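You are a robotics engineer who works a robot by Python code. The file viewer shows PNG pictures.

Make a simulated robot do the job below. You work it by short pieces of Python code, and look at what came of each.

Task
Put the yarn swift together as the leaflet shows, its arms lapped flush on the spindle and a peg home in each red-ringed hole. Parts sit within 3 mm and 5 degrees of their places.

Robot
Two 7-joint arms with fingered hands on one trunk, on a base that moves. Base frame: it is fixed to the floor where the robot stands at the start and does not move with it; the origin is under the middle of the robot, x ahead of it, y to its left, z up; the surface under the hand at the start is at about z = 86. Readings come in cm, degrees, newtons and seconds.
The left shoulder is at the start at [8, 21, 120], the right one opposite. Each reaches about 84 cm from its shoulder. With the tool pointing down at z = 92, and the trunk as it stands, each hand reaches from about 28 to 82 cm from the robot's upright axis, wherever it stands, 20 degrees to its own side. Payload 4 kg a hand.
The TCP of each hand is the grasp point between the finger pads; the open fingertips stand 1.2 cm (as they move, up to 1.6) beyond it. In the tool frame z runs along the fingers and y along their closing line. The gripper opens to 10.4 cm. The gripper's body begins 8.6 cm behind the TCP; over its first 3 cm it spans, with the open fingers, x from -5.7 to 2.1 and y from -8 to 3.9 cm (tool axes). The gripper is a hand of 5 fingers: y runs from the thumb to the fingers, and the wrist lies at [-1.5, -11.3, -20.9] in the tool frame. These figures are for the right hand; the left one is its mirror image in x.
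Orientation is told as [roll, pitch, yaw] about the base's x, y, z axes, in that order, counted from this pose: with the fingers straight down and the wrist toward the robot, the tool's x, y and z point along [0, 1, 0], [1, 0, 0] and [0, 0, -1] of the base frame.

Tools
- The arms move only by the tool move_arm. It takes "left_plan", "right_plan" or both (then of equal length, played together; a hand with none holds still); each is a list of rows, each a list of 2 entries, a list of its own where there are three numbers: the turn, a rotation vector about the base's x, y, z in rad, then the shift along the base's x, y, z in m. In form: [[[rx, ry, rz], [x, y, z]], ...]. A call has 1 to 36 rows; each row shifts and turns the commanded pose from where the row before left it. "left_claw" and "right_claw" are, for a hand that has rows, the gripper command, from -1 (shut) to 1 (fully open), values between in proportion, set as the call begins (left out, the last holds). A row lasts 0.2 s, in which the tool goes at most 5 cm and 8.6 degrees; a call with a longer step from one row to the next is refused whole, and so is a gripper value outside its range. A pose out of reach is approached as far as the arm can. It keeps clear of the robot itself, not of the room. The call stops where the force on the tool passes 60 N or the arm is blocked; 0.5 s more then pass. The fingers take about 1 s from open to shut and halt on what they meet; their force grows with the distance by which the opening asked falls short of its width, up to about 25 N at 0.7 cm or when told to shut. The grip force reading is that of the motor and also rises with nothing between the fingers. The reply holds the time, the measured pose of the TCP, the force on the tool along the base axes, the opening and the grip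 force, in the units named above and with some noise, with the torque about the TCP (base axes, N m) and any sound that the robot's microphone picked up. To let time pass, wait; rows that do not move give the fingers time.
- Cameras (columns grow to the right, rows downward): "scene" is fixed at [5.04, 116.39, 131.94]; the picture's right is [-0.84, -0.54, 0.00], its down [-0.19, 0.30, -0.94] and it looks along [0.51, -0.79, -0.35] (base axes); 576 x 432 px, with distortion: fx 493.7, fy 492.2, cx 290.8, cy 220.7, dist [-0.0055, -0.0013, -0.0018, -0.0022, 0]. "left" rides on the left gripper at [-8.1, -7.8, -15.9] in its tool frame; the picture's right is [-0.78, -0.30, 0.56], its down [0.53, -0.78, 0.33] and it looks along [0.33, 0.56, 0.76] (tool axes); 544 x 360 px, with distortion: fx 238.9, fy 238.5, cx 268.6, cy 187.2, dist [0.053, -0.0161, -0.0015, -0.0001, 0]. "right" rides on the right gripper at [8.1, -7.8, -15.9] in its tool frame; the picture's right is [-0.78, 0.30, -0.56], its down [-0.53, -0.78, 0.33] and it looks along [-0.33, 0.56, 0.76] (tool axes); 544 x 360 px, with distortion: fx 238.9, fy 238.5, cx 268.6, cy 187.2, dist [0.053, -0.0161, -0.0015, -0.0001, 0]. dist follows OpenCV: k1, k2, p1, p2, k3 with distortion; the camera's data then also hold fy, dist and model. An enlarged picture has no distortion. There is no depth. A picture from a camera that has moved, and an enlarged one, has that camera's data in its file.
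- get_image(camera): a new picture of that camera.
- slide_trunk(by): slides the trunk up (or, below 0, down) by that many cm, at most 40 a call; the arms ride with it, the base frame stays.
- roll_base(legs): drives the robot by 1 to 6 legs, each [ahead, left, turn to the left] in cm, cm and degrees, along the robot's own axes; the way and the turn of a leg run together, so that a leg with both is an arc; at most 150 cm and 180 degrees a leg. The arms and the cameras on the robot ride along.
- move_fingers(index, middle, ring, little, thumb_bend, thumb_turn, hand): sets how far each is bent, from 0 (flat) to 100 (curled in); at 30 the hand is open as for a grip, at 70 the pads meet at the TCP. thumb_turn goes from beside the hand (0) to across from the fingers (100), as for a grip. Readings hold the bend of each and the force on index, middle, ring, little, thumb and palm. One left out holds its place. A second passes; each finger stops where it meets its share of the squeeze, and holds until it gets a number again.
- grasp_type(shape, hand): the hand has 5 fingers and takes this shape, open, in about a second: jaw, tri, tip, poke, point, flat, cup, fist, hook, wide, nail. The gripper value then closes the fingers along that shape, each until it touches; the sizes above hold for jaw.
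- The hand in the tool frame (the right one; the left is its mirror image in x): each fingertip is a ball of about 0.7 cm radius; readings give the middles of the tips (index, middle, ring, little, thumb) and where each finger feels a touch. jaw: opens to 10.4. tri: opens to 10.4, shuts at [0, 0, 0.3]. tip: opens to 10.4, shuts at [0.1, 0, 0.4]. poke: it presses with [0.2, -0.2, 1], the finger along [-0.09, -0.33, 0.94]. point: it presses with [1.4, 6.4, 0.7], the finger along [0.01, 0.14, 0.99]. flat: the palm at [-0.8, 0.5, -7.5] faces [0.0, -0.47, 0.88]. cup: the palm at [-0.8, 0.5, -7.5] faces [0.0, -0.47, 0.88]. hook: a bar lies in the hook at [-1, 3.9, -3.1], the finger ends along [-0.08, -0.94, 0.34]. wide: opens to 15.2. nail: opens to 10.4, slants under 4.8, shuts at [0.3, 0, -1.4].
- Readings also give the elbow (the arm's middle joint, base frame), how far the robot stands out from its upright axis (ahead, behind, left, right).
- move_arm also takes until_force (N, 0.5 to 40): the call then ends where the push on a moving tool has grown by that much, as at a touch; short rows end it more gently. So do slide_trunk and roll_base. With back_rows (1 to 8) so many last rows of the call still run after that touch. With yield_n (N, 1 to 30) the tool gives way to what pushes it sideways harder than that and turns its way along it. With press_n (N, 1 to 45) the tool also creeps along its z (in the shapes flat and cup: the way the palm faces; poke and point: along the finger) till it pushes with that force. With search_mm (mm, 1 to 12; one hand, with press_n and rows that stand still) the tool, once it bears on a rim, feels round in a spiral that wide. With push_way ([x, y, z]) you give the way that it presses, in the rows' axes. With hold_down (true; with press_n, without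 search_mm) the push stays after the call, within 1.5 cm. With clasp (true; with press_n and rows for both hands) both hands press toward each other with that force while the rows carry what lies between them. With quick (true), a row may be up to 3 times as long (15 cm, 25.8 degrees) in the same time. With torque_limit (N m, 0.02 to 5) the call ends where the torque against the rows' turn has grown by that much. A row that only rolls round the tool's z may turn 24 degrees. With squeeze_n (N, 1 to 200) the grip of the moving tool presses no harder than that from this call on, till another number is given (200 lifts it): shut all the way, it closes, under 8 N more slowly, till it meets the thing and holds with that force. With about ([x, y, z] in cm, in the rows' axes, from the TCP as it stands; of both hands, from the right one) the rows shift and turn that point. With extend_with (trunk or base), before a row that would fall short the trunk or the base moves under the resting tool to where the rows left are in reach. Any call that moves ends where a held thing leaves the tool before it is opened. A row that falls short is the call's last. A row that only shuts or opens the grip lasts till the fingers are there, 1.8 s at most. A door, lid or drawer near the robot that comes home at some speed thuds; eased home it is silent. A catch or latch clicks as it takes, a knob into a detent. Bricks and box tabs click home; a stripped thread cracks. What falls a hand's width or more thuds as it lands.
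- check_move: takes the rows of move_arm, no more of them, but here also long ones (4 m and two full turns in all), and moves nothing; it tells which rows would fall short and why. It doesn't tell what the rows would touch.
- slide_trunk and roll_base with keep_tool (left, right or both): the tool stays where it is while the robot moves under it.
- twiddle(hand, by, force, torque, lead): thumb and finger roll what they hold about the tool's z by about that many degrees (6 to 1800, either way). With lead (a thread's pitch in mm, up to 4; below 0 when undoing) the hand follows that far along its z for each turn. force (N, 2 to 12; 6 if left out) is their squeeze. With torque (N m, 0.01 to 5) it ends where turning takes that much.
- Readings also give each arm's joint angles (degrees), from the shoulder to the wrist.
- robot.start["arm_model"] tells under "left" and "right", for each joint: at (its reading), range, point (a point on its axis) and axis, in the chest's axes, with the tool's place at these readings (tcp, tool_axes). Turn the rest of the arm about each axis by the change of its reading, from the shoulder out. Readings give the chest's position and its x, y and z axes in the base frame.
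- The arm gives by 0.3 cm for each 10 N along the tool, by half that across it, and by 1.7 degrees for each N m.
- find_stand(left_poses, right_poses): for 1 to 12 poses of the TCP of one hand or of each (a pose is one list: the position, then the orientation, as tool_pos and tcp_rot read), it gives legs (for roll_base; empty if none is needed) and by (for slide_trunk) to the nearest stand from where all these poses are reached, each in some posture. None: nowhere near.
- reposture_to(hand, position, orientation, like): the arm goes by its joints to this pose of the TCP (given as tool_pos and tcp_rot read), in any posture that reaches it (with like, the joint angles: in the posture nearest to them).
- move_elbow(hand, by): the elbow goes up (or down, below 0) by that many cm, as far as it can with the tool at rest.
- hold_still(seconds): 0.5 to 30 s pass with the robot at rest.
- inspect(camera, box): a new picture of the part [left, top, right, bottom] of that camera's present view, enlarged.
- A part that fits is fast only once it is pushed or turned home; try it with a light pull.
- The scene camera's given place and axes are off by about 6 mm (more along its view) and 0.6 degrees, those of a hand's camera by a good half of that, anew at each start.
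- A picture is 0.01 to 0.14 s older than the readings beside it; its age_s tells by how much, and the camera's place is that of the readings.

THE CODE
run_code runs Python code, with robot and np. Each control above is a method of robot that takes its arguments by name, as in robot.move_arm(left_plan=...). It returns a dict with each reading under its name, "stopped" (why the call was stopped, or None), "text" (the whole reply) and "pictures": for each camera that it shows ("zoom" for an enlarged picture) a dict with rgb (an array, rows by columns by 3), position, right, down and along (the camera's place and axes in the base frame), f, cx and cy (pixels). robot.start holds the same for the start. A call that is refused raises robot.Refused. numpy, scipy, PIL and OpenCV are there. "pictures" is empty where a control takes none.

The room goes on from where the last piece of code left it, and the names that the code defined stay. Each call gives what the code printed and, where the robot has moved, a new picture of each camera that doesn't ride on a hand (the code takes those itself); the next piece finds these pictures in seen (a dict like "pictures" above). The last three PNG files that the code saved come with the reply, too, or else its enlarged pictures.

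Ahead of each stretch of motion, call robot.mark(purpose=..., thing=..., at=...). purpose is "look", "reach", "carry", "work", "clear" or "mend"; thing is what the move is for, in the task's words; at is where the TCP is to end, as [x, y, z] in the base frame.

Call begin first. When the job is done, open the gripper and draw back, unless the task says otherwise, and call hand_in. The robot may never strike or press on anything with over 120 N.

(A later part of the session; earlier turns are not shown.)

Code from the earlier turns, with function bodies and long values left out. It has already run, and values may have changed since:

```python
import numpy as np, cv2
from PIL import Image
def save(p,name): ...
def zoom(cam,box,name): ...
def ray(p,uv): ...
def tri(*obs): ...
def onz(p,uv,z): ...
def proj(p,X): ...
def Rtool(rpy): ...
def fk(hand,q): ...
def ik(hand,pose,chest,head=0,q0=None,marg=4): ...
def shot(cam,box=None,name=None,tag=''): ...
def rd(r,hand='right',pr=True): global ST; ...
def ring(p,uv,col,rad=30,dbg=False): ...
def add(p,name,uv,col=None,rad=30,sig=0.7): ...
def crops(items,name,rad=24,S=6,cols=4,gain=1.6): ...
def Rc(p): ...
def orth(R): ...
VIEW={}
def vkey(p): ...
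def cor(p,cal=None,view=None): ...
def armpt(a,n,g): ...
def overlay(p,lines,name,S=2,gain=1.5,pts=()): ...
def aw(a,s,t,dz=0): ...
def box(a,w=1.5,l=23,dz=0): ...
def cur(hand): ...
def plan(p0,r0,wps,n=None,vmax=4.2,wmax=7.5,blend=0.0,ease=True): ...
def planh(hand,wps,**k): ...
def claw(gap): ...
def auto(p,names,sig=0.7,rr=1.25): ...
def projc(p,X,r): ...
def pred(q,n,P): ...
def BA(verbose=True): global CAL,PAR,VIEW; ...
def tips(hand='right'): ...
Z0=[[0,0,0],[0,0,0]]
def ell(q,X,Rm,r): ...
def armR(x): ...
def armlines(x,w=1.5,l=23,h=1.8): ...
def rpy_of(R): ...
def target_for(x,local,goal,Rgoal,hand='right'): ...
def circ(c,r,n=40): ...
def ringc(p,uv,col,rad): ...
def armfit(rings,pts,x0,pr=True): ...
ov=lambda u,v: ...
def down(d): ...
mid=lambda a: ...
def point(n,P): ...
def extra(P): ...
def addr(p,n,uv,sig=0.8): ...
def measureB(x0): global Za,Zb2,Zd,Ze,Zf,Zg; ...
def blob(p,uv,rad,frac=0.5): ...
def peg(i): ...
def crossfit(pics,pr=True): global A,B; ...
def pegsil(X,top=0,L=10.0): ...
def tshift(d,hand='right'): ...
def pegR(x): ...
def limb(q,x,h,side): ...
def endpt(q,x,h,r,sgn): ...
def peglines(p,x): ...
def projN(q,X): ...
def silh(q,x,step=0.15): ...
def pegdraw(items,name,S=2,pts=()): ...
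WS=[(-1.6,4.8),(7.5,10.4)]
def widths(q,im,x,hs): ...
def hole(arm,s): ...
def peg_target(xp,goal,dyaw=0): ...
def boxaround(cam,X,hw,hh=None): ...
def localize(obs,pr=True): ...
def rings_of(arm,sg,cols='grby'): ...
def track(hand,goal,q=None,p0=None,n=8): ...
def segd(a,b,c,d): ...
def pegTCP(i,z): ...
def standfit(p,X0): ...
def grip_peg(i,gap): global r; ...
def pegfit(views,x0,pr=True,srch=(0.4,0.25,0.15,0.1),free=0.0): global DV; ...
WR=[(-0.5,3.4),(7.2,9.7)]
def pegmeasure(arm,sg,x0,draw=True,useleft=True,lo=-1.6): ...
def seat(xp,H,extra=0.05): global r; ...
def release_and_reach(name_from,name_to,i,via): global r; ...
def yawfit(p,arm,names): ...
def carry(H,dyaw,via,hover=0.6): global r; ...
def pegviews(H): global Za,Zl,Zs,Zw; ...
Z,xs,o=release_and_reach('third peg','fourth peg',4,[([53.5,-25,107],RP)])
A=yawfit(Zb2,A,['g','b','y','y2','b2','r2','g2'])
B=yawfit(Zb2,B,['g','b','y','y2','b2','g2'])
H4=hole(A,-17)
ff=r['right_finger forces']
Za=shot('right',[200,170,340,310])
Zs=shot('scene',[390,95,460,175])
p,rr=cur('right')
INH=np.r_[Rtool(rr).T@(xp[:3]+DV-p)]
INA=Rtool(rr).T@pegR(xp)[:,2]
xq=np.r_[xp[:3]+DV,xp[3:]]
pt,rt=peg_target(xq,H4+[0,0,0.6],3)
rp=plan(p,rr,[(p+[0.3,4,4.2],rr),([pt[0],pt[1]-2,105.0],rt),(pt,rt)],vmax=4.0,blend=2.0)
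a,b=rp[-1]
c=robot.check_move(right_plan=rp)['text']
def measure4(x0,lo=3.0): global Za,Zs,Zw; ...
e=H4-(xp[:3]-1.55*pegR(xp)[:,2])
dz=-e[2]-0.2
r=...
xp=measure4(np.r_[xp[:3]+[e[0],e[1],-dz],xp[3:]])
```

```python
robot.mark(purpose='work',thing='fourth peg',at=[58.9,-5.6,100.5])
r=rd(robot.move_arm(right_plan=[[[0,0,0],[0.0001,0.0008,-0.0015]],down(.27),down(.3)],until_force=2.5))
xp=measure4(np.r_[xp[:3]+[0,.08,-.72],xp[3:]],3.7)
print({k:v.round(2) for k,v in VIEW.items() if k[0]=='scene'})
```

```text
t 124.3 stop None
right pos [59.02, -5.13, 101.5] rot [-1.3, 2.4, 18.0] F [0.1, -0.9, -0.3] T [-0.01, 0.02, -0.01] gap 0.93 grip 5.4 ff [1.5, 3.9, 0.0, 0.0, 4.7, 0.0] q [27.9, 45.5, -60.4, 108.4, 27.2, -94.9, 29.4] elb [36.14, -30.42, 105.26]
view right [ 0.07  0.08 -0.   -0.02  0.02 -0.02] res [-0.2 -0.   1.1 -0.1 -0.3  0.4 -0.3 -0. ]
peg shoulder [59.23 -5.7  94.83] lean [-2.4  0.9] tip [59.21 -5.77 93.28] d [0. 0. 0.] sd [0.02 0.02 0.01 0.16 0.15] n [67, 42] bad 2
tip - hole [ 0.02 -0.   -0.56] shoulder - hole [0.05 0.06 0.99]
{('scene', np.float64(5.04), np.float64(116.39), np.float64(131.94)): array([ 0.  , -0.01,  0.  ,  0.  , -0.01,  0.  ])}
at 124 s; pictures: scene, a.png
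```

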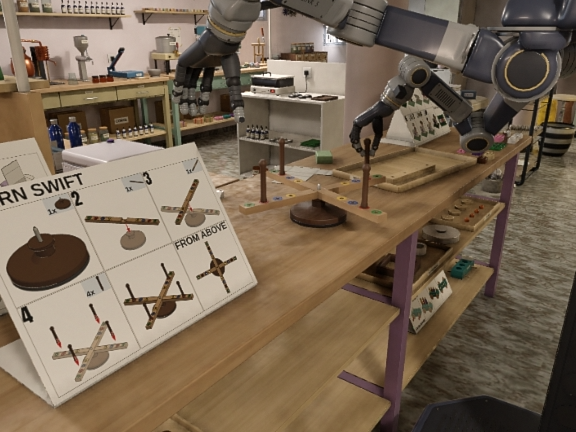

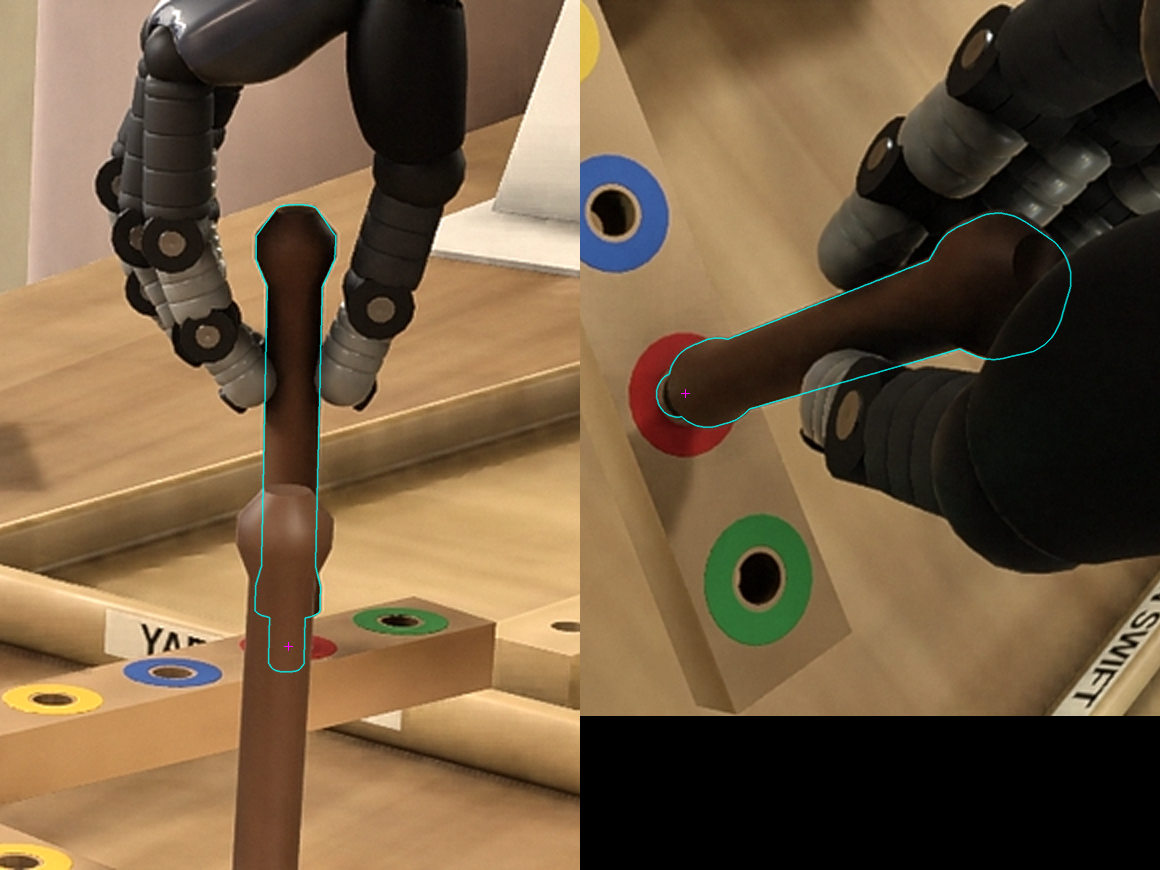

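```python
seat(xp,H4,0.05)
xp=measure4(np.r_[H4+[0,0,0.03],0,0],4.5)
```

```text
[-0.16 -0.35 -1.02] [ 2.  -1.6  0.1]
t 126.1 stop None
right pos [58.86, -5.59, 100.59] rot [0.7, 0.9, 18.2] F [-1.1, -0.5, 0.4] T [0.02, 0.0, -0.02] gap 0.93 grip 4.9 ff [1.6, 3.8, 0.0, 0.1, 4.8, 0.0] q [31.0, 42.0, -61.3, 109.5, 26.3, -91.6, 27.7] elb [34.69, -30.59, 103.88]
view right [ 0.05  0.06 -0.04 -0.02  0.01  0.  ] res [ 0.   0.1 -0.   0.4  0.   0.2  0.2 -0.5]
peg shoulder [59.19 -5.74 93.86] lean [-0.6  0.2] tip [59.18 -5.75 92.31] d [0. 0. 0.] sd [0.02 0.02 0.01 0.16 0.16] n [55, 41] bad 7
tip - hole [ 0.    0.01 -1.53] shoulder - hole [0.01 0.03 0.02]
at 126 s; pictures: scene, a.png
```

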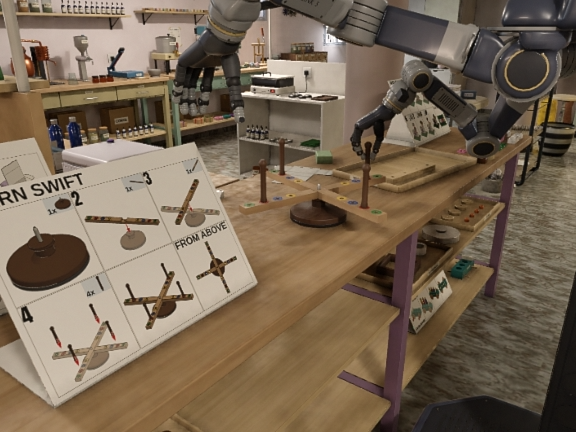

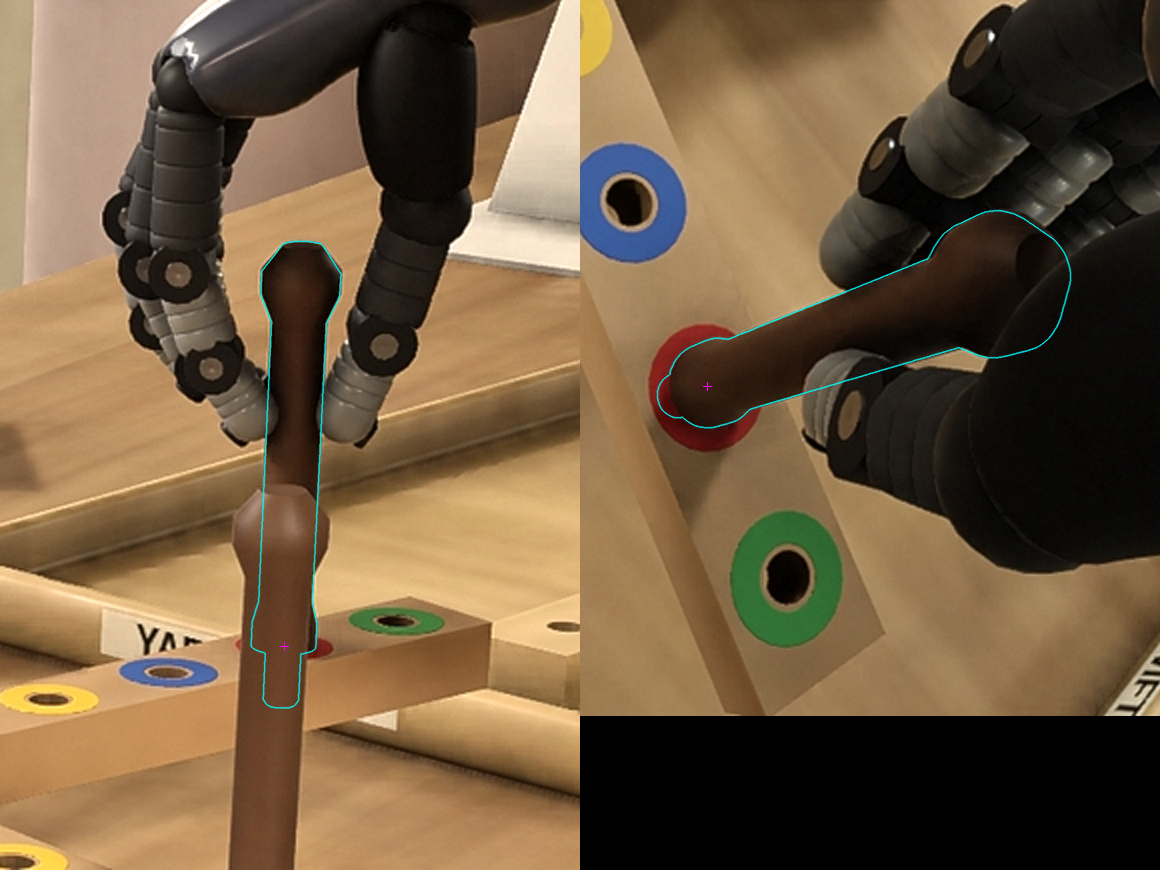

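```python
for k in list(VIEW):
    if k[0]=='scene': VIEW[k]=np.zeros(6)
robot.mark(purpose='clear',thing='yarn swift',at=[52.,-24.,113.])
r=rd(robot.move_arm(right_plan=[Z0],right_claw=claw(4.5)))
p,rr=cur('right')
rp=plan(p,rr,[([p[0],p[1],109],rr),([52,-24,113],[0,0,25])],vmax=4.0,blend=2)
c=robot.check_move(right_plan=rp)['text'];print(c[:80]);assert c.startswith('every row')
r=rd(robot.move_arm(right_plan=rp,right_claw=1),'both')
Zb2=shot('scene',[230,125,410,260],'b.png');Rf=shot('right',name='c.png')
A=yawfit(Zb2,A,['g','b','y','y2','b2','g2']);B=yawfit(Zb2,B,['g','b','y','y2','b2','g2'])
items=[]
for nm,H,w in(('H1',hole(B,-17),[(0.05,10.5)]),('H2',hole(A,17),[(0.05,10.5)]),('H3',hole(B,17),[(0.05,7.5)]),('H4',hole(A,-17),[(4.8,10.5)])):
    Z=shot('scene',boxaround('scene',H+[0,0,5],36,36));items.append((Z,np.r_[H,0,0]))
pegdraw(items,'a.png')
```

```text
t 127.8 stop None
right pos [58.86, -5.58, 100.59] rot [0.7, 1.0, 18.2] F [-0.2, 0.3, -0.5] T [-0.01, 0.02, -0.02] gap 4.53 grip 0.1 ff [0.0, 0.0, 0.0, 0.1, 0.0, 0.1] q [31.0, 42.0, -61.3, 109.5, 26.3, -91.6, 27.7] elb [34.69, -30.59, 103.88]
every row is in reach
right fingertips at the last pose, as now bent (base frame
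t 130.2 stop None
left pos [60.04, 53.88, 119.96] rot [-0.1, 0.0, -14.9] F [0.1, -0.5, 0.6] T [-0.01, 0.03, -0.02] gap 10.38 grip 0.1 ff [0.1, 0.1, 0.0, 0.0, 0.0, 0.0] q [15.3, 105.9, 83.9, 64.9, -64.0, -103.9, -88.5] elb [47.21, 28.5, 135.01]
right pos [51.85, -23.9, 112.93] rot [0.3, -0.2, 24.7] F [-0.9, -0.7, -0.4] T [0.0, 0.01, 0.01] gap 10.29 grip 0.0 ff [0.1, 0.0, 0.1, 0.0, 0.0, 0.0] q [69.8, 62.6, -50.6, 120.2, 73.4, -99.0, 8.4] elb [26.52, -43.95, 111.99]
yaw,tilt,z [-2.148e+01  4.000e-02  9.386e+01] n 6 rms 0.27
yaw,tilt,z [68.28 -0.16 93.86] n 5 rms 0.14
at 130 s; pictures: scene, b.png, c.png
```

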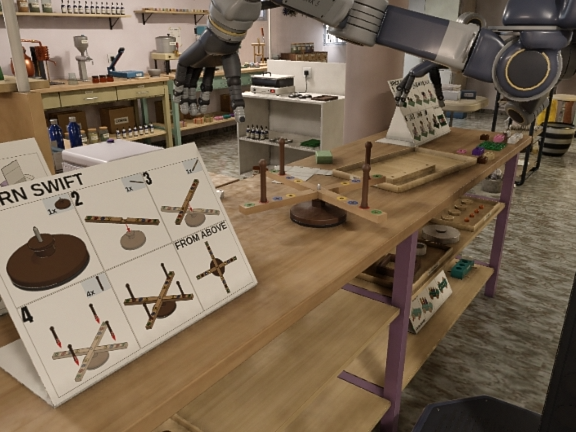

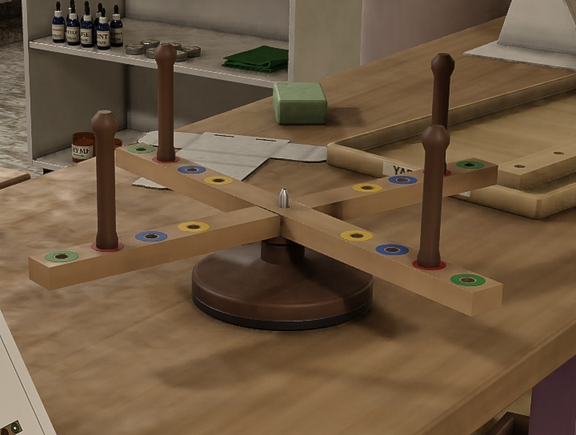

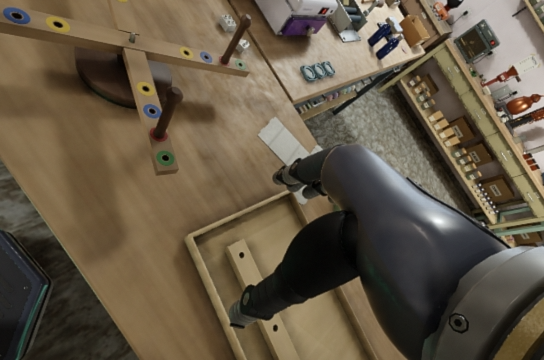

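```python
pegdraw(items,'peg_check.png')
Zk=shot('scene',[295,170,345,210],'lap.png')
Z1=shot('right',[130,75,200,145]);Z2=shot('right',[205,5,275,75])
localize([(shot('right',[100,30,260,180]),X,c) for X,c in rings_of(A,-1,'gby')])
pegdraw([(Z1,np.r_[hole(A,-17),0,0]),(Z2,np.r_[hole(B,-17),0,0])],'right_check.png')
```

```text
view right [-0.07  0.16 -0.04 -0.05 -0.04 -0.04] res [ 0.3  0.9 -0.3  0.2 -0.2 -0.5]
at 130 s; pictures: lap.png, right_check.png
```

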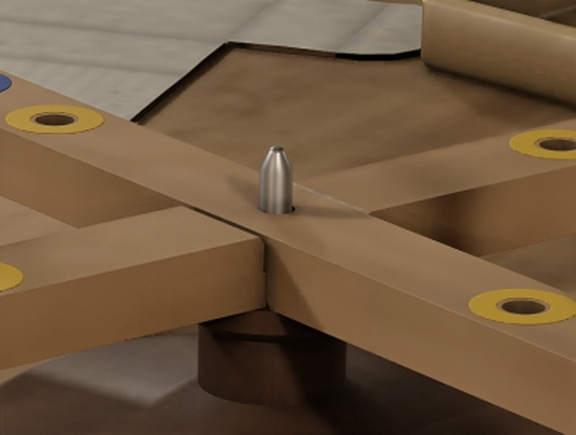

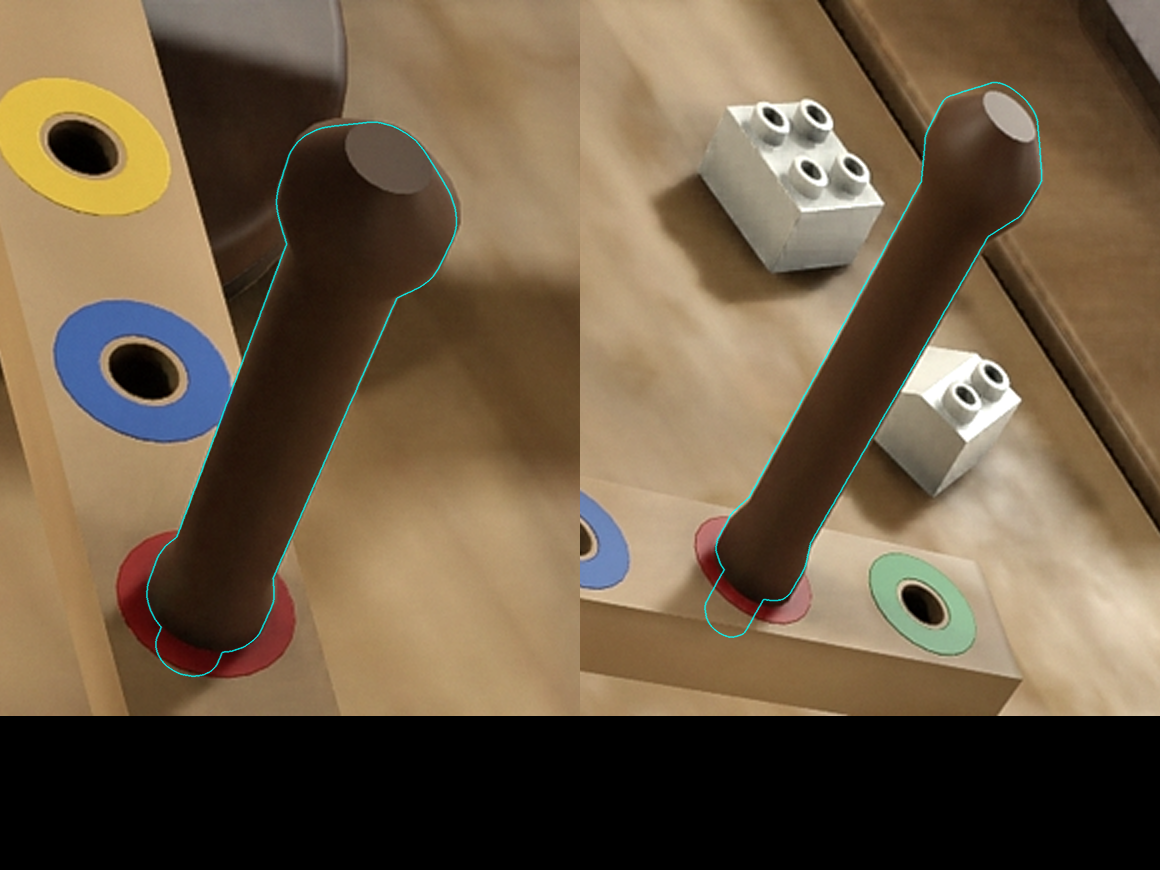

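```python
im=Image.open('peg_check.png');print(im.size);im.resize((im.size[0]*2//3,im.size[1]*2//3),Image.LANCZOS).save('peg_check_small.png')
```

```text
(2320, 870)
at 130 s; pictures: peg_check_small.png
```

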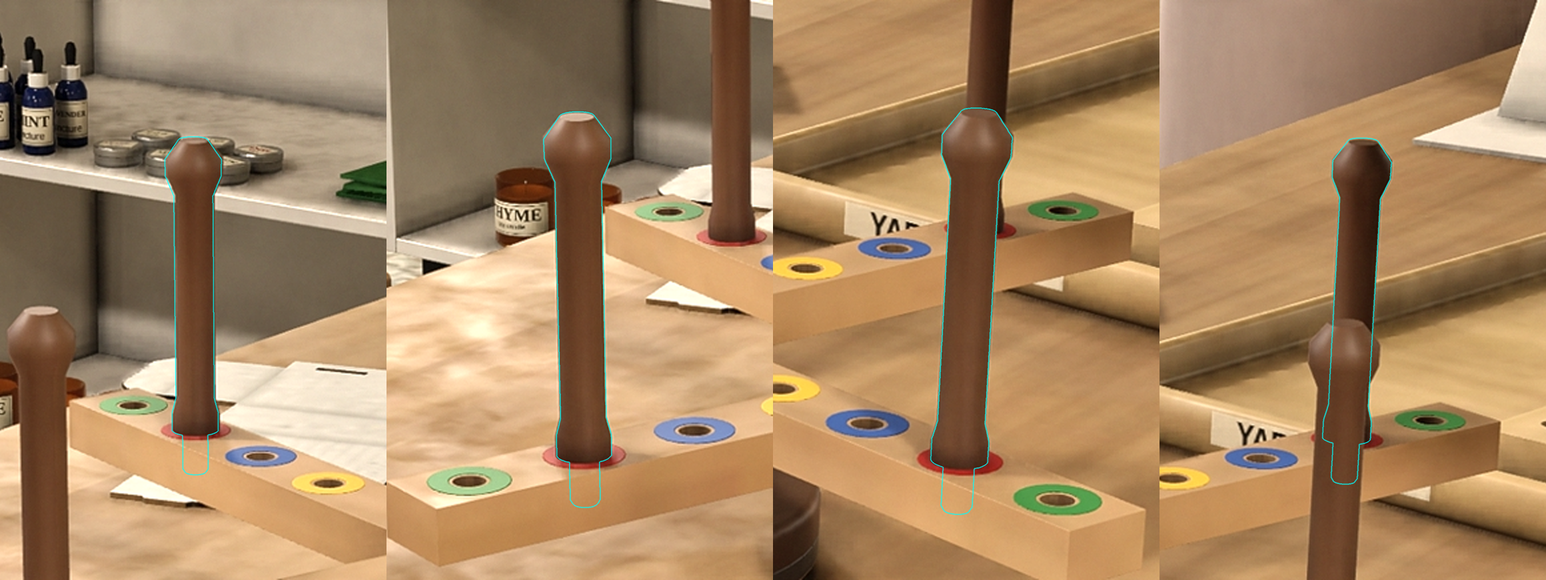

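Request:
hand_in()

```text
Handed in.
```

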